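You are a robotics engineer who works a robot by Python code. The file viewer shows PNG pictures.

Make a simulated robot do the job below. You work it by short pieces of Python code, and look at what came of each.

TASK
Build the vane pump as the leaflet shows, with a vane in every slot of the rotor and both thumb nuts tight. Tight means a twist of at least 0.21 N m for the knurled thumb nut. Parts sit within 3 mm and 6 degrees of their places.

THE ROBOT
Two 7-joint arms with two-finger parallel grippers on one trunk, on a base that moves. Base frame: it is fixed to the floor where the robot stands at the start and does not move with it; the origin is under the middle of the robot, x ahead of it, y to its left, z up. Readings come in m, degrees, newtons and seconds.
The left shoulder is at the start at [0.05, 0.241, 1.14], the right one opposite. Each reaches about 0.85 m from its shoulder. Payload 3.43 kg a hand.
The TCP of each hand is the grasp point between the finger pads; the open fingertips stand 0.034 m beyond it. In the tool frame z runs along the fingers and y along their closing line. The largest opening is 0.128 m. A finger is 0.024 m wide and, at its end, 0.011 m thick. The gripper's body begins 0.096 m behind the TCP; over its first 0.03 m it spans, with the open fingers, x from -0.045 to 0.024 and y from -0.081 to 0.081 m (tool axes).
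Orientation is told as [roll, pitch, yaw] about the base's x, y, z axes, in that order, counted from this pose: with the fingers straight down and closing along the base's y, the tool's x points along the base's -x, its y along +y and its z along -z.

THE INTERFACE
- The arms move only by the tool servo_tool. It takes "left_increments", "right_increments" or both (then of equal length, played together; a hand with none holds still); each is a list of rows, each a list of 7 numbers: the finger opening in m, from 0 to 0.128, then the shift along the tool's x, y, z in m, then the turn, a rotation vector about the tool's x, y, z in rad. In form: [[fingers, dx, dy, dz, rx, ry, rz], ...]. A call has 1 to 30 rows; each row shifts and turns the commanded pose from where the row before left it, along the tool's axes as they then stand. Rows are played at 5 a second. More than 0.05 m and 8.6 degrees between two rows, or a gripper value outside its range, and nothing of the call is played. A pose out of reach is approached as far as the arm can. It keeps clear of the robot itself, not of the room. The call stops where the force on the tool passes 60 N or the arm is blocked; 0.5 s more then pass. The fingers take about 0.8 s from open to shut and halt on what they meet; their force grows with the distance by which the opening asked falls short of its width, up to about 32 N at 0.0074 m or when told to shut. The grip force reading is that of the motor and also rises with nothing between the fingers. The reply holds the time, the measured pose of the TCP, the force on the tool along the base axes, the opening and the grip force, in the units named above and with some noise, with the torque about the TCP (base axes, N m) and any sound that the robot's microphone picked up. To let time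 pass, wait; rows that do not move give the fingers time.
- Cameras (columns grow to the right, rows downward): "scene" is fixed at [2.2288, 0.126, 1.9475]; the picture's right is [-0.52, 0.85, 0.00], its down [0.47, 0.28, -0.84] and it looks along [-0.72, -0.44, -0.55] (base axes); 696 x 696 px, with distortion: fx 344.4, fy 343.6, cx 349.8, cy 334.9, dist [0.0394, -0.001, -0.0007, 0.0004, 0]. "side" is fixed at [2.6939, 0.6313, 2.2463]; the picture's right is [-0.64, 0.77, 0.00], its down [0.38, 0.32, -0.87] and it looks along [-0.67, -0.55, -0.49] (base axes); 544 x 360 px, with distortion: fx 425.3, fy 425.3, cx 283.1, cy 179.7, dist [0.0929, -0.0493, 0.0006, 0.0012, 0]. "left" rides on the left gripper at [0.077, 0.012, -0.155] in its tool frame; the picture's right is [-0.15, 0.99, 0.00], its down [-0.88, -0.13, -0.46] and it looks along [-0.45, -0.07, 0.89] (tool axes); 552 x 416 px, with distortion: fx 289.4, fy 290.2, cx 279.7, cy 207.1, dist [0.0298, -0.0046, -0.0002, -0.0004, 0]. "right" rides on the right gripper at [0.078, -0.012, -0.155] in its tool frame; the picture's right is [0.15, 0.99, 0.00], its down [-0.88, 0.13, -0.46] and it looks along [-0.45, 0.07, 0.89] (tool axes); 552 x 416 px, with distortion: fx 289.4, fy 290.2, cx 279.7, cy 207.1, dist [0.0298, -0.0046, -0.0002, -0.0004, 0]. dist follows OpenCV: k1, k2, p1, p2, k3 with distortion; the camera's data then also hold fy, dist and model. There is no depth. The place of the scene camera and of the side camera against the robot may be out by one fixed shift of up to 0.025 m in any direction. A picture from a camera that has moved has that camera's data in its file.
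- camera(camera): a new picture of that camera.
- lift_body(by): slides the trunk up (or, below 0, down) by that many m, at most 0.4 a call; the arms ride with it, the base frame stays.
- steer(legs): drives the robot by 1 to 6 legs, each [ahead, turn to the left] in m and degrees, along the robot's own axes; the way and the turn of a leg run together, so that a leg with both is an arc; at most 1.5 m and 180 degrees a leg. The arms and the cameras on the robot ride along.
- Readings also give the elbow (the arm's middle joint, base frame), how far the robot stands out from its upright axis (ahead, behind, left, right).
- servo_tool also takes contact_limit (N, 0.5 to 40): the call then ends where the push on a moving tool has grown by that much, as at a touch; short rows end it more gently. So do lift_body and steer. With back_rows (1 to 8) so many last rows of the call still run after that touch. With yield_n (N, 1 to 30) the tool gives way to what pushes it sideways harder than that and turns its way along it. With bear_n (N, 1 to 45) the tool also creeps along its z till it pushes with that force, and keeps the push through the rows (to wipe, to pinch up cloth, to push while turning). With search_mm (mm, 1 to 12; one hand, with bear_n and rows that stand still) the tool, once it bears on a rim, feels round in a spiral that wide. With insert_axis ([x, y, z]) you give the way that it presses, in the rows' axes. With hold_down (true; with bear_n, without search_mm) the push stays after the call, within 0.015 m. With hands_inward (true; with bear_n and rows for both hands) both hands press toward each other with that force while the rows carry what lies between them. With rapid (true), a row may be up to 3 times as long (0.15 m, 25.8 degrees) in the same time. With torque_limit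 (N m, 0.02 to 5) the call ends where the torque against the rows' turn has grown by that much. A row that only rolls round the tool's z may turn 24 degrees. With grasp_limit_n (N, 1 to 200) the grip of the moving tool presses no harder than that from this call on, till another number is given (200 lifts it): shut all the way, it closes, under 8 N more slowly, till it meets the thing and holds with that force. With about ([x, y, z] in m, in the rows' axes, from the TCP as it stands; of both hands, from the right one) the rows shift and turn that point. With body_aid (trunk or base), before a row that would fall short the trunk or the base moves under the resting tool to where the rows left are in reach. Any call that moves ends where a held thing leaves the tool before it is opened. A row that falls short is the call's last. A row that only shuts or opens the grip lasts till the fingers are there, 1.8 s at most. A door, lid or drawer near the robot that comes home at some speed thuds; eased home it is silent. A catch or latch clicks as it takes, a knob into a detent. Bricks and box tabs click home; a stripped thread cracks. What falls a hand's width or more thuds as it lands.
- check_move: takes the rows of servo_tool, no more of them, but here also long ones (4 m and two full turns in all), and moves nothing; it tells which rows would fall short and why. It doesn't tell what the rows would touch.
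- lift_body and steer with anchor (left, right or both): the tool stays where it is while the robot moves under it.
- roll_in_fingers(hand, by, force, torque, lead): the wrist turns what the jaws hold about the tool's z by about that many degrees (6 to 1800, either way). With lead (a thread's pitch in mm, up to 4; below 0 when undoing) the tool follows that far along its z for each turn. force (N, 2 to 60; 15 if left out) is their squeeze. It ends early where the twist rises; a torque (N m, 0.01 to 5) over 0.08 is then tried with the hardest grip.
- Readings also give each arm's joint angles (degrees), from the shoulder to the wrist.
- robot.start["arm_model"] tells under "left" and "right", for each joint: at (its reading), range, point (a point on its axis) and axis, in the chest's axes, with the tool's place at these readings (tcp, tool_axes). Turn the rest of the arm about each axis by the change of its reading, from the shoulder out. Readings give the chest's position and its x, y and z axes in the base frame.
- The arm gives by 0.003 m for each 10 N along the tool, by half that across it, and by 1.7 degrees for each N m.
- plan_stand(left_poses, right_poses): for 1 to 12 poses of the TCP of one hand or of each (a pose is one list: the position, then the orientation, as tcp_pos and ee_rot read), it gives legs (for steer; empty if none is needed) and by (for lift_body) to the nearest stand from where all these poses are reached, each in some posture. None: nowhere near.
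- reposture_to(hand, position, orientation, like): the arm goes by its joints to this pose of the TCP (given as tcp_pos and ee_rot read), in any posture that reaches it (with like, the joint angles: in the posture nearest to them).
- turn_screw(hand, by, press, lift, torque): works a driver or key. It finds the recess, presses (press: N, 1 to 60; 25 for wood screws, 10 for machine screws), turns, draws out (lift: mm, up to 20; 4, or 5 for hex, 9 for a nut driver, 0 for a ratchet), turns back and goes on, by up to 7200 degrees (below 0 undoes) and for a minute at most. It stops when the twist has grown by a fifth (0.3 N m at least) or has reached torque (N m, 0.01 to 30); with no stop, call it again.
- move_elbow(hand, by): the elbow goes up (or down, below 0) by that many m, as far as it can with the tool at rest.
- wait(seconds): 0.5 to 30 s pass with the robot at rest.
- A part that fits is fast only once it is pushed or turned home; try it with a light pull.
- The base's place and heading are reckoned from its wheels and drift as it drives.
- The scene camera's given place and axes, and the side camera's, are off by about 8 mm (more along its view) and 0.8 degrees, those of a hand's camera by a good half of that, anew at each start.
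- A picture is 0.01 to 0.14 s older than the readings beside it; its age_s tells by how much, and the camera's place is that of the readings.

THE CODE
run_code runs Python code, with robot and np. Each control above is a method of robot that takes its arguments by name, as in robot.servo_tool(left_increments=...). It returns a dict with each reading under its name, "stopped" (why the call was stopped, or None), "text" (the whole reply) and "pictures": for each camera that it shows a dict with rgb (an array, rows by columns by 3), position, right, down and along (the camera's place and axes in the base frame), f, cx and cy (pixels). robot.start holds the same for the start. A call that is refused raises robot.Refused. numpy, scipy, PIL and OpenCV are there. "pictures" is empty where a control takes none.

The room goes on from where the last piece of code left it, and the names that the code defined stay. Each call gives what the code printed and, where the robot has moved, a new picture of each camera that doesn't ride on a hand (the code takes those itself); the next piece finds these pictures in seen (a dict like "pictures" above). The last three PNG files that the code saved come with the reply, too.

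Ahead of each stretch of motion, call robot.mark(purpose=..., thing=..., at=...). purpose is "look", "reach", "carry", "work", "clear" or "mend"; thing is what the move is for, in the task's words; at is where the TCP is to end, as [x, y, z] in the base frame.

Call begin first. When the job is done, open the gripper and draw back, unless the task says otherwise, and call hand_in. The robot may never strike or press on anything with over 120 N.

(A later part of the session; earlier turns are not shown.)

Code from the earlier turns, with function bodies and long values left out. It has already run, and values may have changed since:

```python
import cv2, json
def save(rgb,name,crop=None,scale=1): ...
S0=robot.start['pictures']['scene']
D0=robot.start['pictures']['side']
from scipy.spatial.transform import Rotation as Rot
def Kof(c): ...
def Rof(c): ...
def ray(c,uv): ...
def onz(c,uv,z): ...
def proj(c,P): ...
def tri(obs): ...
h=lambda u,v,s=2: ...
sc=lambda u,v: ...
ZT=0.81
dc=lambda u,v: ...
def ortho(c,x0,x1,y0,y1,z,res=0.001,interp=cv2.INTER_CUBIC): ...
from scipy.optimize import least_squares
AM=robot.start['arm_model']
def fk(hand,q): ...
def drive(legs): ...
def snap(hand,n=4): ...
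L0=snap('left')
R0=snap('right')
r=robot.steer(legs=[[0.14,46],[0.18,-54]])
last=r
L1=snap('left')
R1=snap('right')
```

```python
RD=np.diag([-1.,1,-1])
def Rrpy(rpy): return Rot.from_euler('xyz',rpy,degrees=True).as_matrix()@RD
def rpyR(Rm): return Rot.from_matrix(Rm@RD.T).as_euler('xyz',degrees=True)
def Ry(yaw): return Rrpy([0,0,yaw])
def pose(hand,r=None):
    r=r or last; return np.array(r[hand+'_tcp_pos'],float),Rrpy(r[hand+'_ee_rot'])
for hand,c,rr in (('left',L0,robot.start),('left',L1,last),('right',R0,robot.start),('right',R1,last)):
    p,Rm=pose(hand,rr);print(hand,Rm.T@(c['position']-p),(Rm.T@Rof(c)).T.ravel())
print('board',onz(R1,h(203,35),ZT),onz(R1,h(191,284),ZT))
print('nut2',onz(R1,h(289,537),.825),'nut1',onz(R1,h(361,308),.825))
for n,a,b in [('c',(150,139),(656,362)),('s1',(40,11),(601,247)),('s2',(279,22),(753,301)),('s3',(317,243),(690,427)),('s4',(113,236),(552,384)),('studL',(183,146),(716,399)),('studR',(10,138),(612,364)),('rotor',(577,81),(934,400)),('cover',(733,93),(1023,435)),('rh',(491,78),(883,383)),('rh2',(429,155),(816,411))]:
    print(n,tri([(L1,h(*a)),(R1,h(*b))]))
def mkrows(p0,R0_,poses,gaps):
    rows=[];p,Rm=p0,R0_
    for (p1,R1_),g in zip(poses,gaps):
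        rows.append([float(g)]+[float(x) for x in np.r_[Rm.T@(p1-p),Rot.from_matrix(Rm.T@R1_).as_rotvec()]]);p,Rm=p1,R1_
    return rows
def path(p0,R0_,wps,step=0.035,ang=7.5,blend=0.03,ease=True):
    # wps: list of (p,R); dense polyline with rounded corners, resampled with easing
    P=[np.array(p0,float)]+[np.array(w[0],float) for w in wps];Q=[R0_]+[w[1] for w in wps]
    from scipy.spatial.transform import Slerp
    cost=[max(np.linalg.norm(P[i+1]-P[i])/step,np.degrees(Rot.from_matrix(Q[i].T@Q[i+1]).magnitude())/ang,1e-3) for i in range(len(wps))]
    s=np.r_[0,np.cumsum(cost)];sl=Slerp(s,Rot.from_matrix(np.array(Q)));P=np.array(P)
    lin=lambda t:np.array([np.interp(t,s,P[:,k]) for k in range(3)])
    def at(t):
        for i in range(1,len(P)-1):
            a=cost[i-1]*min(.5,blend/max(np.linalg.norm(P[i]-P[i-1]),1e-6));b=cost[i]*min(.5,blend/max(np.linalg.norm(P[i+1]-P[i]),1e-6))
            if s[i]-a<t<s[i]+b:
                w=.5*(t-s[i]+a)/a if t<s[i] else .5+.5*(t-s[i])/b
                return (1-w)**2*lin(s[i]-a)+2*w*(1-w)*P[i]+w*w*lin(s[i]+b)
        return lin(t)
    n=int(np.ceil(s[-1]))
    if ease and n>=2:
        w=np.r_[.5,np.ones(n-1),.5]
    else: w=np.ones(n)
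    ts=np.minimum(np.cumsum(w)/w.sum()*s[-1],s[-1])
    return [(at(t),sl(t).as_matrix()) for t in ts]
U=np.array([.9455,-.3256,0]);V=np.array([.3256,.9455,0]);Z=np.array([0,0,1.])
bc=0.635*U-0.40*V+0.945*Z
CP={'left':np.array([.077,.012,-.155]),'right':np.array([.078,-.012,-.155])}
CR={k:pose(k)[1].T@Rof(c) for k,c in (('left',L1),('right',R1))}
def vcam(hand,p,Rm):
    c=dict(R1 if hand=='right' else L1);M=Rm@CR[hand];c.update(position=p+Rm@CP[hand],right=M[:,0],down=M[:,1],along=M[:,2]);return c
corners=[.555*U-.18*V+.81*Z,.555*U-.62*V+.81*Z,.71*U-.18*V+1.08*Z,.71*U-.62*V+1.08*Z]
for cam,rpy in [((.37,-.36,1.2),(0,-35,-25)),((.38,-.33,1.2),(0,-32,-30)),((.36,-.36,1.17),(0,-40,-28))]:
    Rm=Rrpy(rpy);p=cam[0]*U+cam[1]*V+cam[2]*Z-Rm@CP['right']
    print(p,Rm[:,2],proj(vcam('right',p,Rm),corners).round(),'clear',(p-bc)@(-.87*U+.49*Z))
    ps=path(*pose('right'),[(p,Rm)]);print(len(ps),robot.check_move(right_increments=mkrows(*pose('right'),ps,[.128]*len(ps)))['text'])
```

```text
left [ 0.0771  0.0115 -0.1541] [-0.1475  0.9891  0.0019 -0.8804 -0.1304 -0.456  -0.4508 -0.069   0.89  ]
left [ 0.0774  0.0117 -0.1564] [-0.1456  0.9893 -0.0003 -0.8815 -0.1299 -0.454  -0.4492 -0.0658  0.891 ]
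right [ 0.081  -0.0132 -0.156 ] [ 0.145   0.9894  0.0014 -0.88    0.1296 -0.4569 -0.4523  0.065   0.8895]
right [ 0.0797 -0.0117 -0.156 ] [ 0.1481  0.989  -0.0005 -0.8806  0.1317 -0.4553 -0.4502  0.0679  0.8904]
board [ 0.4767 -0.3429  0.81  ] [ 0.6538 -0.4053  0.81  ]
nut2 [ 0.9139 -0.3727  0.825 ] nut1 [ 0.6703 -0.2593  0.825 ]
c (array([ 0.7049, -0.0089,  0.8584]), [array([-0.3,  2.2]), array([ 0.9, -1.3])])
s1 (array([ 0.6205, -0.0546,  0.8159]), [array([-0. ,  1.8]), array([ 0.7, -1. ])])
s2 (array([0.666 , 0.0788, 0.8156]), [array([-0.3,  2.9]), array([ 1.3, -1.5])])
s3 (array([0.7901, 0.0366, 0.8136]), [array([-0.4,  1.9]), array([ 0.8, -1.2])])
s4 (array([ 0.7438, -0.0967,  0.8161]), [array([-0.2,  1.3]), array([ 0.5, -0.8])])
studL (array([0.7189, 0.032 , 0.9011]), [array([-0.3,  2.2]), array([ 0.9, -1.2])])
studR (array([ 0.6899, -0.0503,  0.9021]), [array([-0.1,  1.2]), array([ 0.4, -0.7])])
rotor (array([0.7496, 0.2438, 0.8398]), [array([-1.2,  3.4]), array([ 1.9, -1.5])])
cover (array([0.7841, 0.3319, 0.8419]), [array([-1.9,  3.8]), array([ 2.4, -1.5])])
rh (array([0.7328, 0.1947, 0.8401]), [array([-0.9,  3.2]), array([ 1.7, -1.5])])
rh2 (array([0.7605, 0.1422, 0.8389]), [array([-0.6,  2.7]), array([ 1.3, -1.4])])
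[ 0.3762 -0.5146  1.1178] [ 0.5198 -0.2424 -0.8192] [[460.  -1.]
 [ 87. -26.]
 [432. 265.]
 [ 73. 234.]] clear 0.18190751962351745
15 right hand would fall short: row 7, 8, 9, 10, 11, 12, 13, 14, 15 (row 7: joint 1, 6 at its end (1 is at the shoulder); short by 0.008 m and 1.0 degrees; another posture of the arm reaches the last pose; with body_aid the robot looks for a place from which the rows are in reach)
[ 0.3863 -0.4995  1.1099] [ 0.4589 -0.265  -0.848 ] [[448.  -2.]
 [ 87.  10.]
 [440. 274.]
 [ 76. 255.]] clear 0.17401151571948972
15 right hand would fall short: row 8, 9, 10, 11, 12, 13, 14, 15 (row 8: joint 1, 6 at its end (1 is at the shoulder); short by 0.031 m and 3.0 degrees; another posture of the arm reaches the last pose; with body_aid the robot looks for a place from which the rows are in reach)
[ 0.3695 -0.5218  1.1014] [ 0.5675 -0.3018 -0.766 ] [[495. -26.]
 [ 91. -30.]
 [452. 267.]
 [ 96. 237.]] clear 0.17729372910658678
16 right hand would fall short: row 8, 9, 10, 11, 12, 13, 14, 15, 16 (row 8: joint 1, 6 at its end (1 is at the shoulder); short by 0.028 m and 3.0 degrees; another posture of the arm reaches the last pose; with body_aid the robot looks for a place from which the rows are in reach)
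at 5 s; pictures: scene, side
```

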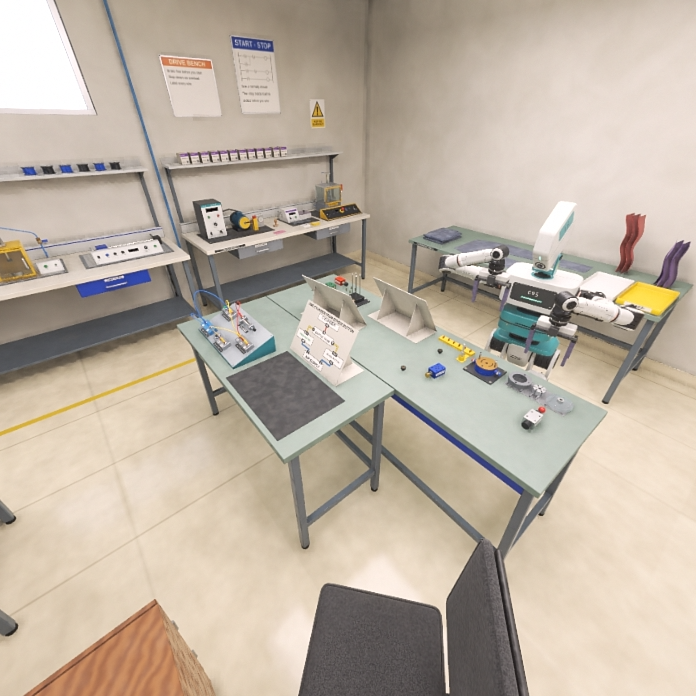

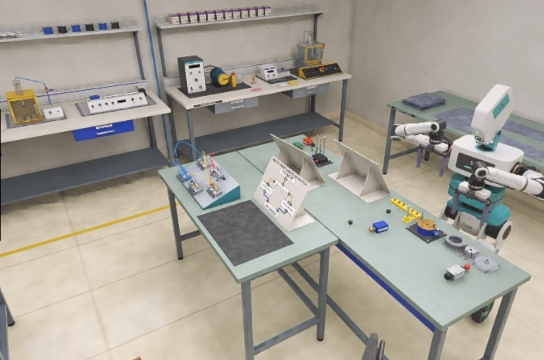

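```python
def chest(r=None):
    r=r or last
    return np.array(r['chest position'],float),Rot.from_euler('z',r['robot x, y, heading'][2],degrees=True).as_matrix()
def fkb(hand,q,ch=None):
    c,Rc=ch or chest();p,Rm,pts=fk(hand,q);return c+Rc@p,Rc@Rm,pts@Rc.T+c
print(fkb('right',last['right_joint angles'])[0],last['right_tcp_pos'])
q0=np.array(last['right_joint angles']);rng=np.array(AM['right']['range'])
corners=np.array([.56*U-.17*V+.81*Z,.56*U-.61*V+.81*Z,.70*U-.17*V+1.08*Z,.70*U-.61*V+1.08*Z])
for wq,tgt in ((.01,(.38,-.33,1.18)),(.01,(.40,-.28,1.15)),(.01,(.38,-.35,1.1))):
    def res(q):
        p,Rm,pts=fkb('right',q);c=vcam('right',p,Rm);uv=proj(c,corners)
        return np.r_[(q-q0)*wq*np.array([1,1,1,1,1,1,.5]),(c['position']-(tgt[0]*U+tgt[1]*V+tgt[2]*Z))*25,(proj(c,corners.mean(0))[0]-[280,115])*.03]
    lo=rng[:,0]+10;hi=rng[:,1]-10
    s=least_squares(res,np.clip(q0,lo+1,hi-1),bounds=(lo,hi))
    p,Rm,pts=fkb('right',s.x);Rm=Rot.from_matrix(Rm).as_matrix();c=vcam('right',p,Rm)
    print(s.x.round(),p,rpyR(Rm),'cam',c['position']@U,c['position']@V,c['position'][2],'elbow',pts[3],proj(c,corners).round().tolist())
    ps=path(*pose('right'),[(p,Rm)]);print(len(ps),robot.check_move(right_increments=mkrows(*pose('right'),ps,[.128]*len(ps)))['text'])
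```

```text
[ 0.6051 -0.0895  1.1527] [0.6069, -0.0901, 1.1513]
[103.  25.  83. 108. -47.  80. -95.] [ 0.163  -0.4054  1.3301] [-159.2845  -53.2077  -63.4001] cam 0.3794716008971608 -0.329167804610748 1.1833894121126718 elbow [ 0.5408 -0.3257  1.2054] [[347.0, 301.0], [98.0, 111.0], [572.0, 120.0], [170.0, -195.0]]
25 right hand would fall short: row 22, 23, 24, 25 (row 22: joint 1, 7 at its end (1 is at the shoulder); short by 0.023 m and 7.0 degrees; another posture of the arm reaches the last pose; with body_aid the robot looks for a place from which the rows are in reach)
[ 94.  17.  84. 116. -35.  84. -97.] [ 0.2083 -0.3368  1.2977] [-169.3819  -59.314   -60.4271] cam 0.40032101662258784 -0.27948050984719713 1.1540031528403107 elbow [ 0.571  -0.292   1.1609] [[365.0, 328.0], [113.0, 125.0], [638.0, 90.0], [170.0, -166.0]]
23 right hand would fall short: row 18, 19, 20, 21, 22, 23 (row 18: joint 1, 7 at its end (1 is at the shoulder); short by 0.019 m and 7.0 degrees; another posture of the arm reaches the last pose; with body_aid the robot looks for a place from which the rows are in reach)
[111.  30.  95. 105. -42.  84. -86.] [ 0.1281 -0.4222  1.2291] [-141.3813  -59.0171  -76.8571] cam 0.37888237656084023 -0.34946158194260923 1.1037112142745595 elbow [ 0.5136 -0.3465  1.2313] [[353.0, 340.0], [41.0, 107.0], [599.0, 123.0], [166.0, -243.0]]
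25 right hand would fall short: row 13, 14, 15, 16, 22, 23, 24, 25 (row 13: joint 6, 7 at its end (1 is at the shoulder); short by 0.005 m and 1.0 degrees; another posture of the arm reaches the last pose; with body_aid the robot looks for a place from which the rows are in reach)
at 5 s; pictures: scene, side
```

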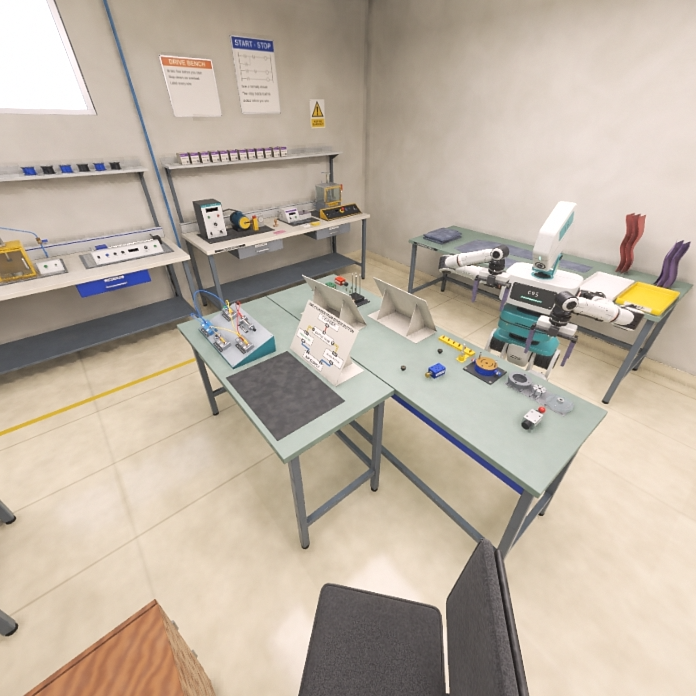

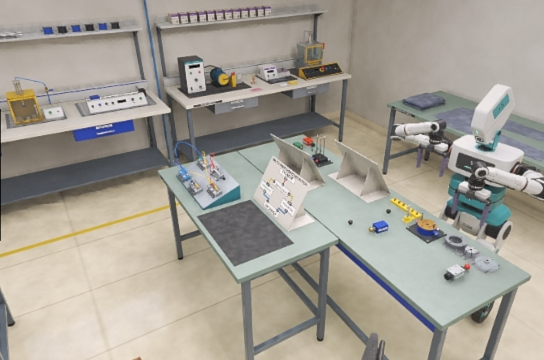

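```python
cands=[]
for wq,tgt in ((.01,(.38,-.33,1.18)),(.01,(.40,-.28,1.15)),(.01,(.38,-.33,1.1))):
  for qi in (q0,np.array([30,40,-20,120,-20,90,-20.])):
    def res(q):
        p,Rm,pts=fkb('right',q);c=vcam('right',p,Rm);d=Rof(c).T@(corners.mean(0)-c['position']);d/=np.linalg.norm(d)
        return np.r_[(q-q0)*wq*np.array([1,1,1,1,1,1,.5]),(c['position']-(tgt[0]*U+tgt[1]*V+tgt[2]*Z))*25,(d-[0,-.25,.968])*10]
    s=least_squares(res,np.clip(qi,lo+1,hi-1),bounds=(lo,hi))
    p,Rm,pts=fkb('right',s.x);Rm=Rot.from_matrix(Rm).as_matrix();c=vcam('right',p,Rm)
    print(s.x.round(),p,rpyR(Rm),'cam',np.array([c['position']@U,c['position']@V,c['position'][2]]),'elbow',pts[3],proj(c,corners).round().tolist())
    ps=path(*pose('right'),[(p,Rm)]);print(len(ps),robot.check_move(right_increments=mkrows(*pose('right'),ps,[.128]*len(ps)))['text'])
    cands.append((s.x,p,Rm))
```

```text
[ 120.  132.  -65.  110.  -86.  105. -140.] [ 0.3656 -0.5365  1.0938] [ 30.4433 -22.2818 -77.825 ] cam [ 0.3819 -0.3311  1.1822] elbow [ 0.0957 -0.3521  1.0504] [[349.0, -160.0], [104.0, 158.0], [578.0, 86.0], [232.0, 329.0]]
16 right hand would fall short: row 7, 8, 9, 10, 11, 12, 13, 14, 15, 16 (row 7: joint 6 at its end (1 is at the shoulder); short by 0.004 m and 1.0 degrees; another posture of the arm reaches the last pose; with body_aid the robot looks for a place from which the rows are in reach)
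[ 120.  132.  -65.  110.  -86.  105. -140.] [ 0.3656 -0.5365  1.0938] [ 30.442  -22.2831 -77.8229] cam [ 0.3819 -0.3311  1.1822] elbow [ 0.0957 -0.3521  1.0504] [[349.0, -160.0], [104.0, 157.0], [578.0, 86.0], [232.0, 329.0]]
16 right hand would fall short: row 7, 8, 9, 10, 11, 12, 13, 14, 15, 16 (row 7: joint 6 at its end (1 is at the shoulder); short by 0.004 m and 1.0 degrees; another posture of the arm reaches the last pose; with body_aid the robot looks for a place from which the rows are in reach)
[ 126.  132.  -71.  127.  -98.  105. -139.] [ 0.3938 -0.5127  1.0792] [ 17.9486 -34.0603 -70.0602] cam [ 0.402  -0.2809  1.1546] elbow [ 0.106  -0.3528  1.0311] [[439.0, -199.0], [110.0, 109.0], [608.0, 175.0], [195.0, 306.0]]
15 right hand would fall short: row 8, 9, 10, 11, 12, 13, 14, 15 (row 8: joint 1, 6 at its end (1 is at the shoulder); short by 0.03 m and 4.0 degrees; another posture of the arm reaches the last pose; with body_aid the robot looks for a place from which the rows are in reach)
[111.   8.  65. 134.  98. 100.  65.] [ 0.403  -0.4922  1.0831] [ -9.566  -37.2893 -33.4792] cam [ 0.3939 -0.2817  1.1591] elbow [ 0.5716 -0.2392  1.2569] [[534.0, -42.0], [131.0, 15.0], [497.0, 306.0], [112.0, 243.0]]
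15 right hand would fall short: row 8, 9, 10, 11, 12, 13, 14, 15 (row 8: joint 1, 6 at its end (1 is at the shoulder); short by 0.018 m and 2.0 degrees; another posture of the arm reaches the last pose; with body_aid the robot looks for a place from which the rows are in reach)
[ 142.  137.  -79.  118.  -99.  105. -159.] [ 0.3889 -0.5401  1.0527] [ 26.0486 -36.1902 -65.2084] cam [ 0.3883 -0.336   1.1148] elbow [ 0.1341 -0.3404  0.975 ] [[465.0, -205.0], [54.0, 93.0], [592.0, 186.0], [174.0, 323.0]]
16 every row is in reach
[136.  21.  76. 126.  94.  91.  59.] [ 0.386  -0.5225  1.0546] [  9.9792 -45.1628 -44.4772] cam [ 0.3724 -0.3337  1.1055] elbow [ 0.4721 -0.2953  1.3473] [[537.0, -113.0], [60.0, 11.0], [521.0, 265.0], [121.0, 278.0]]
16 every row is in reach
at 5 s; pictures: scene, side
```

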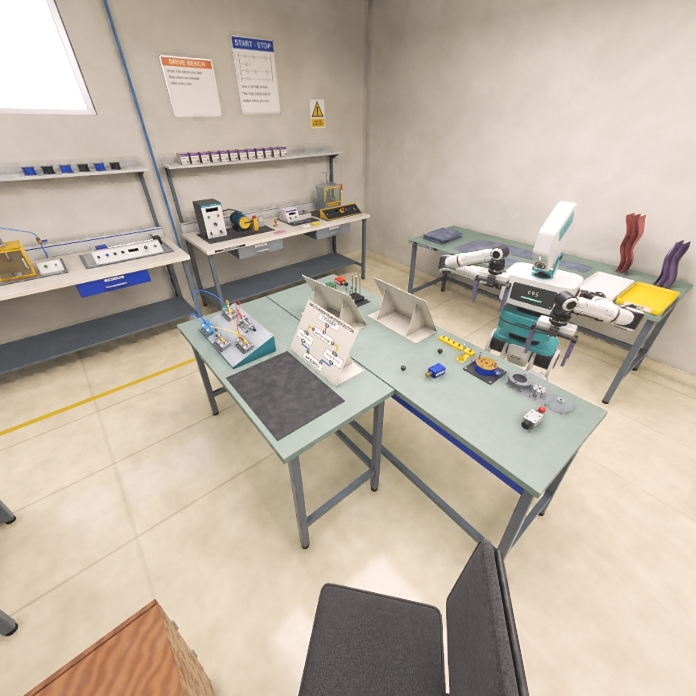

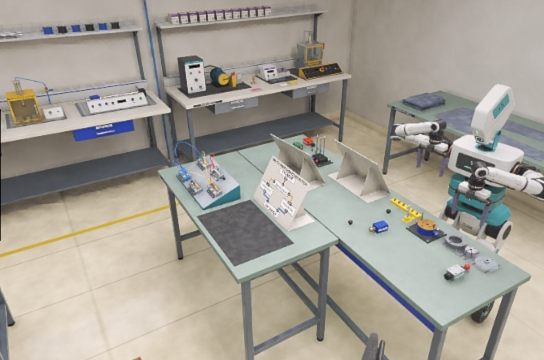

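```python
mask=np.ones((832,1104),np.uint8)
cv2.fillPoly(mask,[np.array([(0,545),(50,538),(270,365),(350,316),(378,320),(378,385),(240,577),(850,645),(737,432),(755,376),(790,378),(1060,658),(1104,690),(1104,832),(0,832)])],0)
g=np.array([corners[0]+(corners[1]-corners[0])*a+(corners[2]-corners[0])*b for a in np.linspace(0,1,15) for b in np.linspace(0,1,11)])
out=[]
for cu in (.28,.32,.36):
 for cv_ in (-.33,-.38,-.43):
  for cz in (1.06,1.1,1.14):
   for pit in (-30,-36,-42,-48,-54):
    for yaw in (-5,-15,-25,-35):
     for rol in (-20,-10,0):
      Rm=Rrpy([rol,pit,yaw]);p=cu*U+cv_*V+cz*Z-Rm@CP['right'];c=vcam('right',p,Rm);uv=proj(c,g)*2
      ok=(uv[:,0]>0)&(uv[:,0]<1103)&(uv[:,1]>0)&(uv[:,1]<831)
      vis=mask[uv[ok,1].astype(int),uv[ok,0].astype(int)].sum()/len(g)
      area=cv2.contourArea(proj(c,corners[[0,1,3,2]]).astype(np.float32))
      out.append((vis**4*area**.5,vis,area,cu,cv_,cz,rol,pit,yaw,p))
out.sort(key=lambda a:-a[0]);k=0
for o in out[:60]:
    ps=path(*pose('right'),[(o[-1],Rrpy(o[6:9]))]);t=robot.check_move(right_increments=mkrows(*pose('right'),ps,[.128]*len(ps)))['text']
    if 'every' in t:
        print(np.round(o[:9],2),o[-1]);k+=1
        if k>7:break
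```

```text
at 5 s; pictures: scene, side
```

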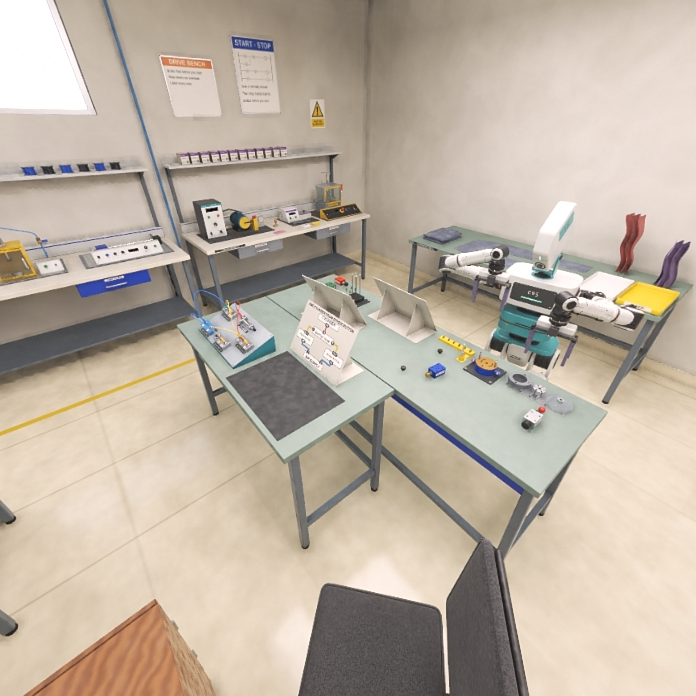

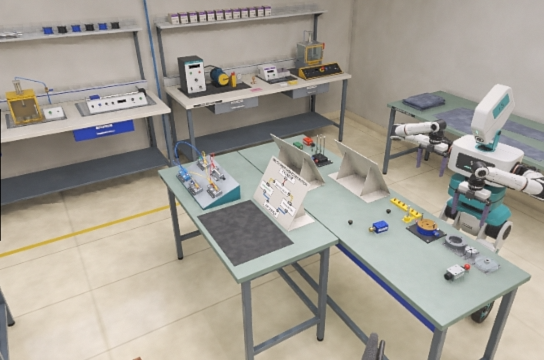

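```python
import time
t0=time.time()
for o in out[:6]:
    ps=path(*pose('right'),[(o[-1],Rrpy(o[6:9]))]);t=robot.check_move(right_increments=mkrows(*pose('right'),ps,[.128]*len(ps)))['text']
    print(np.round(o[:9],2),o[-1],len(ps),t[:170])
out2=[]
for cu in (.30,.34,.38):
 for cv_ in (-.28,-.33,-.38):
  for cz in (.98,1.02,1.06,1.1):
   for pit in (-36,-42,-48,-54,-60,-66):
    for yaw in (-15,-25,-35,-45,-55,-65):
     for rol in (-10,0,10,20,30):
      Rm=Rrpy([rol,pit,yaw]);p=cu*U+cv_*V+cz*Z-Rm@CP['right'];c=vcam('right',p,Rm);uv=proj(c,g)*2
      ok=(uv[:,0]>0)&(uv[:,0]<1103)&(uv[:,1]>0)&(uv[:,1]<831)
      vis=mask[uv[ok,1].astype(int),uv[ok,0].astype(int)].sum()/len(g)
      area=cv2.contourArea(proj(c,corners[[0,1,3,2]]).astype(np.float32))
      out2.append((vis**3*area**.5,vis,area,cu,cv_,cz,rol,pit,yaw,p))
out2.sort(key=lambda a:-a[0]);k=0
for o in out2[:150]:
    ps=path(*pose('right'),[(o[-1],Rrpy(o[6:9]))]);t=robot.check_move(right_increments=mkrows(*pose('right'),ps,[.128]*len(ps)))['text']
    if 'every' in t:
        print(np.round(o[:9],2),o[-1]);k+=1
        if k>7:break
    if time.time()-t0>60:break
print(time.time()-t0)
```

```text
[  208.71     0.9  98508.22     0.32    -0.38     1.14     0.     -42.     -35.  ] [ 0.3182 -0.5464  1.077 ] 17 right hand would fall short: row 7, 8, 9, 10, 11, 12, 13, 14, 15, 16, 17 (row 7: joint 1, 6 at its end (1 is at the shoulder); short by 0.005 m and 0.0 degrees; another p
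[  203.11     0.92 79539.7      0.28    -0.38     1.14     0.     -42.     -35.  ] [ 0.2803 -0.5334  1.077 ] 17 right hand would fall short: row 7, 8, 9, 10, 11, 12, 13, 14, 15, 16, 17 (row 7: joint 1, 6 at its end (1 is at the shoulder); short by 0.013 m and 1.0 degrees; another p
[  202.95     0.9  93149.16     0.32    -0.43     1.14     0.     -42.     -25.  ] [ 0.3142 -0.5682  1.077 ] 18 right hand would fall short: row 8, 9, 10, 11, 12, 13, 14, 15, 16, 17, 18 (row 8: joint 1, 6 at its end (1 is at the shoulder); short by 0.031 m and 3.0 degrees; another 
[  201.09     0.91 86680.8      0.28    -0.38     1.14     0.     -48.     -35.  ] [ 0.285  -0.5366  1.0943] 17 right hand would fall short: row 7, 8, 9, 10, 11, 12, 13, 14, 15, 16, 17 (row 7: joint 1, 6 at its end (1 is at the shoulder); short by 0.014 m and 1.0 degrees; another p
[  195.85     0.91 82219.58     0.28    -0.43     1.14     0.     -42.      -5.  ] [ 0.2868 -0.4999  1.077 ] 17 right hand would fall short: row 8, 9, 10, 11, 12, 13, 14, 15, 16, 17 (row 8: joint 1, 6 at its end (1 is at the shoulder); short by 0.031 m and 3.0 degrees; another post
[  194.89     0.9  85894.85     0.28    -0.38     1.14   -10.     -48.     -25.  ] [ 0.2861 -0.5348  1.0944] 17 right hand would fall short: row 7, 8, 9, 10, 11, 12, 13, 14, 15, 16, 17 (row 7: joint 1, 6 at its end (1 is at the shoulder); short by 0.013 m and 1.0 degrees; another p
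22.37761616706848
at 5 s; pictures: scene, side
```

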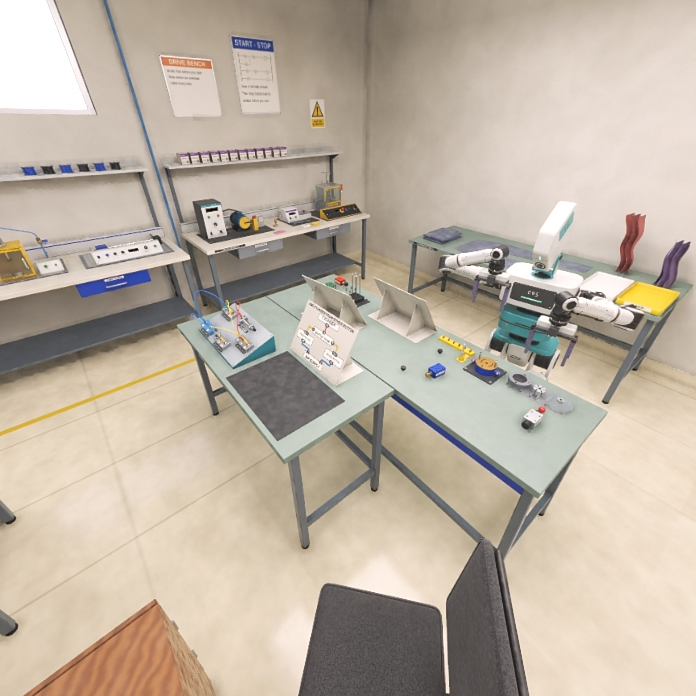

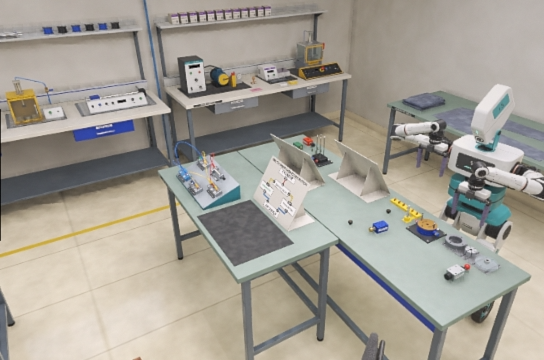

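```python
def uvz(u,v,z): return u*U+v*V+z*Z
k=0;good=[]
allo=sorted(out[:40]+[(o[1]**4*o[2]**.5,)+o[1:] for o in out2[:60]],key=lambda a:-a[0])
for o in allo:
    for wp in ((uvz(.56,-.24,1.07),Rrpy([0,-22,-30])),):
        ps=path(*pose('right'),[wp,(o[-1],Rrpy(o[6:9]))],blend=.1);t=robot.check_move(right_increments=mkrows(*pose('right'),ps,[.128]*len(ps)))['text']
        if 'every' in t:
            print(np.round(o[:9],2),o[-1]);k+=1;good.append((o,wp))
        elif o[0]>200: print(len(ps),t[:150])
    if k>7:break
```

```text
hand would fall short: row 8, 9, 10, 11, 12, 13, 14, 15, 16, 17, 18, 19, 20 (row 8: joint 1, 6 at its end (1 is at the shoulder); short by 0.021
20 right hand would fall short: row 8, 9, 10, 11, 12, 13, 14, 15, 16, 17, 18, 19, 20 (row 8: joint 6 at its end (1 is at the shoulder); short by 0.028 m 
20 right hand would fall short: row 8, 9, 10, 11, 12, 13, 14, 15, 16, 17, 18, 19, 20 (row 8: joint 1, 6 at its end (1 is at the shoulder); short by 0.02 
19 right hand would fall short: row 8, 9, 10, 11, 12, 13, 14, 15, 16, 17, 18, 19 (row 8: joint 6 at its end (1 is at the shoulder); short by 0.028 m and 
19 right hand would fall short: row 8, 9, 10, 11, 12, 13, 14, 15, 16, 17, 18, 19 (row 8: joint 6 at its end (1 is at the shoulder); short by 0.028 m and 
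20 right hand would fall short: row 8, 9, 10, 11, 12, 13, 14, 15, 16, 17, 18, 19, 20 (row 8: joint 1, 6 at its end (1 is at the shoulder); short by 0.019
19 right hand would fall short: row 8, 9, 10, 11, 15, 16, 17, 18, 19 (row 8: joint 1, 6 at its end (1 is at the shoulder); short by 0.022 m and 2.0 degre
21 right hand would fall short: row 8, 9, 10, 11, 12, 13, 14, 15, 16, 17, 18, 19, 20, 21 (row 8: joint 1, 6 at its end (1 is at the shoulder); short by 0
20 right hand would fall short: row 8, 9, 10, 11, 12, 13, 14, 15, 16, 17, 18, 19, 20 (row 8: joint 1, 6 at its end (1 is at the shoulder); short by 0.021
20 right hand would fall short: row 8, 9, 10, 11, 12, 13, 14, 15, 16, 17, 18, 19, 20 (row 8: joint 1, 6 at its end (1 is at the shoulder); short by 0.021
20 right hand would fall short: row 8, 9, 10, 11, 12, 13, 14, 15, 16, 17, 18, 19, 20 (row 8: joint 6 at its end (1 is at the shoulder); short by 0.016 m 
21 right hand would fall short: row 8, 9, 10, 11, 12, 13, 14, 15, 16, 17, 18, 19, 20, 21 (row 8: joint 1, 6 at its end (1 is at the shoulder); short by 0
20 right hand would fall short: row 8, 9, 10, 11, 12, 13, 14, 15, 16, 17, 18, 19, 20 (row 8: joint 1, 6 at its end (1 is at the shoulder); short by 0.022
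20 right hand would fall short: row 8, 9, 10, 11, 12, 17 (row 8: joint 1, 6 at its end (1 is at the shoulder); short by 0.02 m and 2.0 degrees; another p
19 right hand would fall short: row 8, 9, 10, 11, 12, 19 (row 8: joint 1, 6 at its end (1 is at the shoulder); short by 0.017 m and 1.0 degrees; another 
20 right hand would fall short: row 8, 9, 10, 11, 12, 13, 14, 15, 16, 17, 18, 19, 20 (row 8: joint 6 at its end (1 is at the shoulder); short by 0.029 m 
20 right hand would fall short: row 8, 9, 10, 11, 12, 13, 14, 15, 16, 17, 18, 19, 20 (row 8: joint 1, 6 at its end (1 is at the shoulder); short by 0.024
19 right hand would fall short: row 8, 9, 10, 11, 15, 16, 17, 18 (row 8: joint 1, 6 at its end (1 is at the shoulder); short by 0.024 m and 2.0 degrees; 
20 right hand would fall short: row 8, 9, 10, 11, 12, 13, 14, 15, 16, 17, 18, 19, 20 (row 8: joint 1, 6 at its end (1 is at the shoulder); short by 0.021
20 right hand would fall short: row 8, 9, 10, 11, 12, 19, 20 (row 8: joint 1, 6 at its end (1 is at the shoulder); short by 0.02 m and 2.0 degrees; anoth
19 right hand would fall short: row 8, 9, 10, 11, 12, 13, 14, 15, 16, 17, 18, 19 (row 8: joint 6 at its end (1 is at the shoulder); short by 0.028 m and 
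19 right hand would fall short: row 8, 9, 10, 11, 12, 13, 14, 15, 16, 17, 18, 19 (row 8: joint 6 at its end (1 is at the shoulder); short by 0.028 m and 
20 right hand would fall short: row 8, 9, 10, 11, 12 (row 8: joint 1, 6 at its end (1 is at the shoulder); short by 0.02 m and 2.0 degrees; another postu
20 right hand would fall short: row 8, 9, 10, 11, 12, 16, 17, 18, 19, 20 (row 8: joint 1, 6 at its end (1 is at the shoulder); short by 0.02 m and 2.0 de
19 right hand would fall short: row 8, 9, 10, 11, 14, 15, 16, 17, 18, 19 (row 8: joint 1, 6 at its end (1 is at the shoulder); short by 0.022 m and 2.0 d
19 right hand would fall short: row 8, 9, 10, 11, 12 (row 8: joint 1, 6 at its end (1 is at the shoulder); short by 0.017 m and 1.0 degrees; another post
20 right hand would fall short: row 8, 9, 10, 11, 12, 13, 14, 15, 16, 17, 18, 19, 20 (row 8: joint 1, 6 at its end (1 is at the shoulder); short by 0.018
21 right hand would fall short: row 8, 9, 10, 11, 12, 13, 14, 15, 16, 17, 18, 19, 20, 21 (row 8: joint 1, 6 at its end (1 is at the shoulder); short by 0
20 right hand would fall short: row 8, 9, 10, 11, 12, 13, 14, 15, 16, 17, 18, 19, 20 (row 8: joint 6 at its end (1 is at the shoulder); short by 0.028 m 
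18 right hand would fall short: row 8, 9, 10, 11 (row 8: joint 1, 6 at its end (1 is at the shoulder); short by 0.024 m and 2.0 degrees; another posture 
19 right hand would fall short: row 8, 9, 10, 11, 12, 13, 19 (row 8: joint 1, 6 at its end (1 is at the shoulder); short by 0.022 m and 2.0 degrees; anot
19 right hand would fall short: row 8, 9, 10, 11, 12, 13, 14, 15, 16, 17, 18, 19 (row 8: joint 6 at its end (1 is at the shoulder); short by 0.029 m and 
20 right hand would fall short: row 8, 9, 10, 11, 12, 13, 14, 15, 16, 17, 18, 19, 20 (row 8: joint 6 at its end (1 is at the shoulder); short by 0.028 m 
20 right hand would fall short: row 8, 9, 10, 11, 12, 13, 14, 15, 16, 17, 18, 19, 20 (row 8: joint 1, 6 at its end (1 is at the shoulder); short by 0.017
17 right hand would fall short: row 8, 9, 10, 11, 16 (row 8: joint 6 at its end (1 is at the shoulder); short by 0.029 m and 3.0 degrees; another posture
19 right hand would fall short: row 8, 9, 10, 11, 12, 13, 14, 15, 16, 17, 18, 19 (row 8: joint 6 at its end (1 is at the shoulder); short by 0.028 m and 
20 right hand would fall short: row 8, 9, 10, 11, 12, 13, 14, 20 (row 8: joint 1, 6 at its end (1 is at the shoulder); short by 0.02 m and 2.0 degrees; a
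18 right hand would fall short: row 8, 9, 10, 11 (row 8: joint 1, 6 at its end (1 is at the shoulder); short by 0.024 m and 2.0 degrees; another posture 
19 right hand would fall short: row 8, 9, 10, 11, 15, 16, 17, 18, 19 (row 8: joint 1, 6 at its end (1 is at the shoulder); short by 0.024 m and 2.0 degre
20 right hand would fall short: row 8, 9, 10, 11, 12, 13, 14, 15, 16, 17, 18, 19, 20 (row 8: joint 1, 6 at its end (1 is at the shoulder); short by 0.02 
20 right hand would fall short: row 8, 9, 10, 11, 12, 13, 14, 15, 16, 17, 18, 19, 20 (row 8: joint 6 at its end (1 is at the shoulder); short by 0.017 m 
19 right hand would fall short: row 8, 9, 10, 11, 12, 13 (row 8: joint 1, 6 at its end (1 is at the shoulder); short by 0.024 m and 2.0 degrees; another 
19 right hand would fall short: row 8, 9, 10, 11, 12 (row 8: joint 1, 6 at its end (1 is at the shoulder); short by 0.017 m and 1.0 degrees; another post
20 right hand would fall short: row 8, 9, 10, 11, 12, 13, 14, 15, 16, 17, 18, 19, 20 (row 8: joint 6 at its end (1 is at the shoulder); short by 0.028 m 
18 right hand would fall short: row 8, 9, 10, 11, 12, 13, 16, 17, 18 (row 8: joint 1, 6 at its end (1 is at the shoulder); short by 0.017 m and 1.0 degre
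21 right hand would fall short: row 8, 9, 10, 11, 12, 13, 14, 15, 16, 17, 18, 19, 20, 21 (row 8: joint 1, 6 at its end (1 is at the shoulder); short by 0
21 right hand would fall short: row 8, 9, 10, 11, 12, 13, 14, 15, 16, 17, 18, 19, 20, 21 (row 8: joint 6 at its end (1 is at the shoulder); short by 0.02
21 right hand would fall short: row 8, 9, 10, 11, 12, 13, 14, 15, 16, 17, 18, 19, 20, 21 (row 8: joint 6 at its end (1 is at the shoulder); short by 0.02
17 right hand would fall short: row 8, 9, 10, 11, 12, 13, 14, 15, 16, 17 (row 8: joint 6 at its end (1 is at the shoulder); short by 0.028 m and 2.0 degr
18 right hand would fall short: row 8, 9, 10, 11, 12, 13, 14, 15, 16, 17, 18 (row 8: joint 1, 6 at its end (1 is at the shoulder); short by 0.019 m and 2
18 right hand would fall short: row 8, 9, 10, 11, 12, 13, 14, 15, 16, 17, 18 (row 8: joint 1, 6 at its end (1 is at the shoulder); short by 0.018 m and 2
18 right hand would fall short: row 8, 9, 10, 11, 12, 13, 14, 15, 16, 17, 18 (row 8: joint 1, 6 at its end (1 is at the shoulder); short by 0.018 m and 2
at 5 s; pictures: scene, side
```

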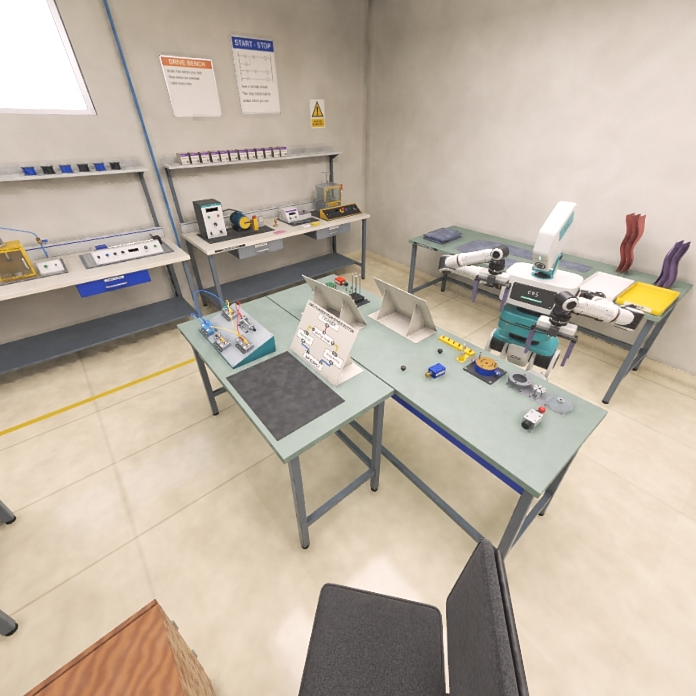

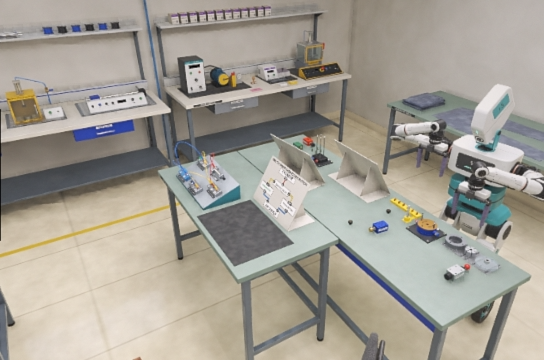

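```python
k=0;good=[]
for o in allo:
    for wp in ((uvz(.54,-.2,1.01),Rrpy([5,-35,-30])),):
        ps=path(*pose('right'),[wp,(o[-1],Rrpy(o[6:9]))],blend=.1);t=robot.check_move(right_increments=mkrows(*pose('right'),ps,[.128]*len(ps)))['text']
        if 'every' in t:
            print(np.round(o[:9],2),o[-1]);k+=1;good.append((o,wp))
    if k>7:break
print(t[:200])
```

```text
right hand would fall short: row 7, 8, 9, 10, 11, 16, 17 (row 7: joint 4 at its end (1 is at the shoulder); short by 0.034 m and 4.0 degrees; another posture of the arm reaches the last pose; with bod
at 5 s; pictures: scene, side
```

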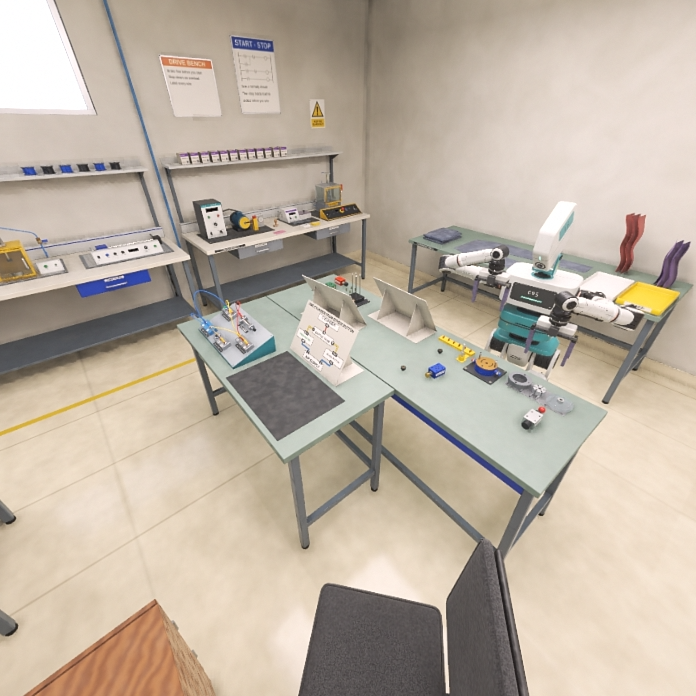

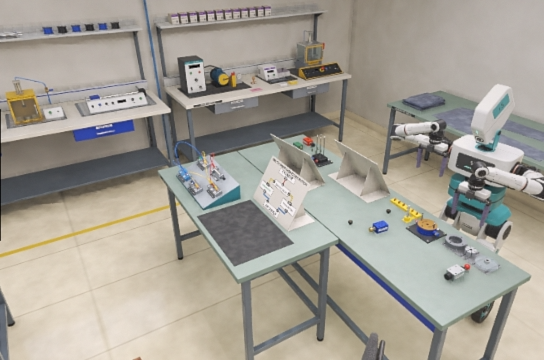

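```python
k=0;good=[]
for o in allo:
    for wp in ((uvz(.53,-.22,1.0),Rrpy([0,-14,-25])),):
        ps=path(*pose('right'),[wp,(o[-1],Rrpy(o[6:9]))],blend=.1);t=robot.check_move(right_increments=mkrows(*pose('right'),ps,[.128]*len(ps)))['text']
        if 'every' in t:
            print(np.round(o[:9],2),o[-1]);k+=1;good.append((o,wp))
    if k>7:break
print(t[:200])
```

```text
[ 4.1437e+06  3.5000e-01  7.3658e+16  3.4000e-01 -3.3000e-01  1.1000e+00 -1.0000e+01 -6.6000e+01 -6.5000e+01] [ 0.2735 -0.586   1.1083]
[ 3.6413e+05  3.6000e-01  4.9609e+14  3.8000e-01 -3.8000e-01  1.1000e+00 -1.0000e+01 -5.4000e+01 -6.5000e+01] [ 0.2942 -0.6444  1.0722]
[ 7.7060e+04  2.5000e-01  4.0856e+14  3.8000e-01 -3.8000e-01  1.0200e+00 -1.0000e+01 -3.6000e+01 -6.5000e+01] [ 0.287  -0.629   0.9407]
[ 4.3396e+04  3.6000e-01  7.0463e+12  3.8000e-01 -3.8000e-01  1.0600e+00 -1.0000e+01 -5.4000e+01 -6.5000e+01] [ 0.2942 -0.6444  1.0322]
[ 2.5255e+04  3.8000e-01  1.4121e+12  3.8000e-01 -3.8000e-01  1.0600e+00 -1.0000e+01 -4.8000e+01 -6.5000e+01] [ 0.2925 -0.6409  1.0144]
[ 1.2439e+04  3.9000e-01  2.6677e+11  3.8000e-01 -3.3000e-01  1.1000e+00 -1.0000e+01 -6.0000e+01 -6.5000e+01] [ 0.3113 -0.5989  1.0902]
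[ 7.5176e+03  3.0000e-01  9.3424e+11  3.4000e-01 -3.8000e-01  1.1000e+00 -1.0000e+01 -6.0000e+01 -6.5000e+01] [ 0.2572 -0.6332  1.0902]
[ 4.4608e+03  3.6000e-01  7.4451e+10  3.8000e-01 -3.8000e-01  1.1000e+00  0.0000e+00 -6.0000e+01 -6.5000e+01] [ 0.3196 -0.6349  1.09  ]
every row is in reach
at 5 s; pictures: scene, side
```

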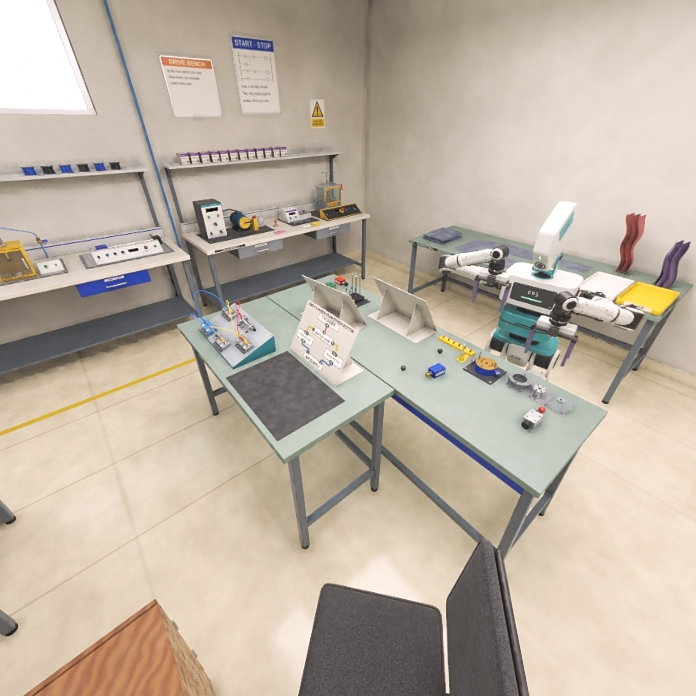

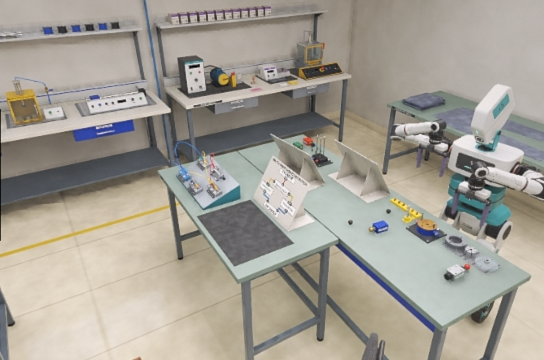

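```python
allo=sorted([(o[1]**4*o[2]**.5,)+o[1:] for o in out+out2 if o[2]<2e5 and o[1]>.78],key=lambda a:-a[0])
k=0;good=[]
for o in allo[:150]:
    for wp in ([],[(uvz(.53,-.22,1.0),Rrpy([0,-14,-25]))]):
        ps=path(*pose('right'),wp+[(o[-1],Rrpy(o[6:9]))],blend=.1);t=robot.check_move(right_increments=mkrows(*pose('right'),ps,[.128]*len(ps)))['text']
        if 'every' in t:
            print(len(wp),np.round(o[:9],2),o[-1]);k+=1;good.append((o,wp));break
    if k>10:break
```

```text
1 [   188.02      0.87 105047.41      0.36     -0.33      1.14      0.      -36.      -35.  ] [ 0.3661 -0.5079  1.0604]
1 [   186.68      0.87 103555.11      0.34     -0.28      1.1       0.      -42.      -45.  ] [ 0.3531 -0.4813  1.037 ]
1 [   178.51      0.85 112057.03      0.34     -0.28      1.1       0.      -48.      -45.  ] [ 0.3571 -0.4853  1.0543]
at 5 s; pictures: scene, side
```

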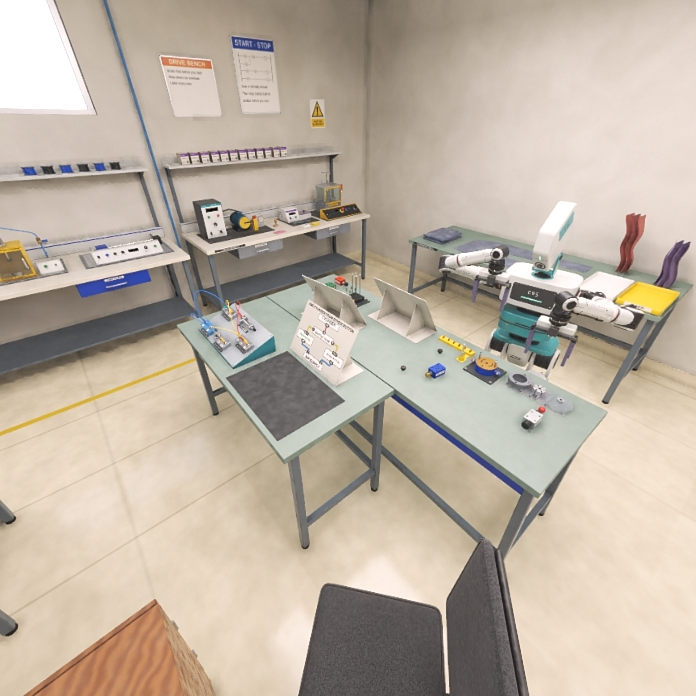

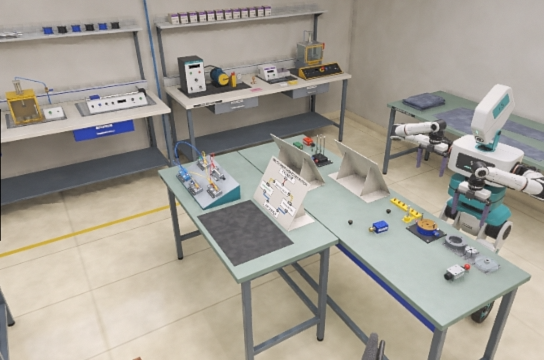

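```python
LOG=[]
def campose(hand):
    c=robot.camera(camera=hand)['pictures'][hand];return np.array(c['position']),Rof(c)
def brief(r,hand):
    print(hand,'t',r['t'],'stop',r['stopped'],'p',r[hand+'_tcp_pos'],'rot',r[hand+'_ee_rot'],'F',r[hand+'_ft_force'],'T',r[hand+'_torque'],'gap',r[hand+'_finger_gap'],r[hand+'_grip_force'],'q',r[hand+'_joint angles'],'el',r[hand+'_elbow'],'chest',r['chest position'][2])
    std=('t','left_','right_','trunk','robot x','stands','chest')
    for l in r['text'].split('\n'):
        if not (l.startswith(std[1:]) or l.startswith('t:')): print('   >',l)
def rec(r):
    global last
    last=r;LOG.append((r,{k:campose(k) for k in ('left','right')}));r.pop('pictures',None);return r
rec(last)
o,wp=good[0]
ps=path(*pose('right'),wp+[(o[-1],Rrpy(o[6:9]))],blend=.1)
robot.mark(purpose="look",thing="leaflet",at=[float(x) for x in o[-1]])
r=rec(robot.servo_tool(right_increments=mkrows(*pose('right'),ps,[.128]*len(ps))));brief(r,'right')
R2=snap('right',16)
save(R2['rgb'][::-1,::-1],'r.png',scale=3)
```

```text
right t 8.8 stop None p [0.3683, -0.5038, 1.0589] rot [0.3, -35.0, -34.9] F [-0.1, 0.1, 1.2] T [-0.01, 0.06, -0.02] gap 0.1282 0.0 q [113.8, 141.1, -67.9, 126.0, -88.8, 96.1, -172.5] el [0.059, -0.3155, 1.0539] chest 1.1407
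   > right hand out of reach, approached as far as the arm can: row 17 (row 17: joint 7 at its end (1 is at the shoulder); short by 0.006 m and 1.0 degrees)
   > right joints allow a turn about the tool's z of: [340.0, 0.0]
at 9 s; pictures: scene, side, r.png
```

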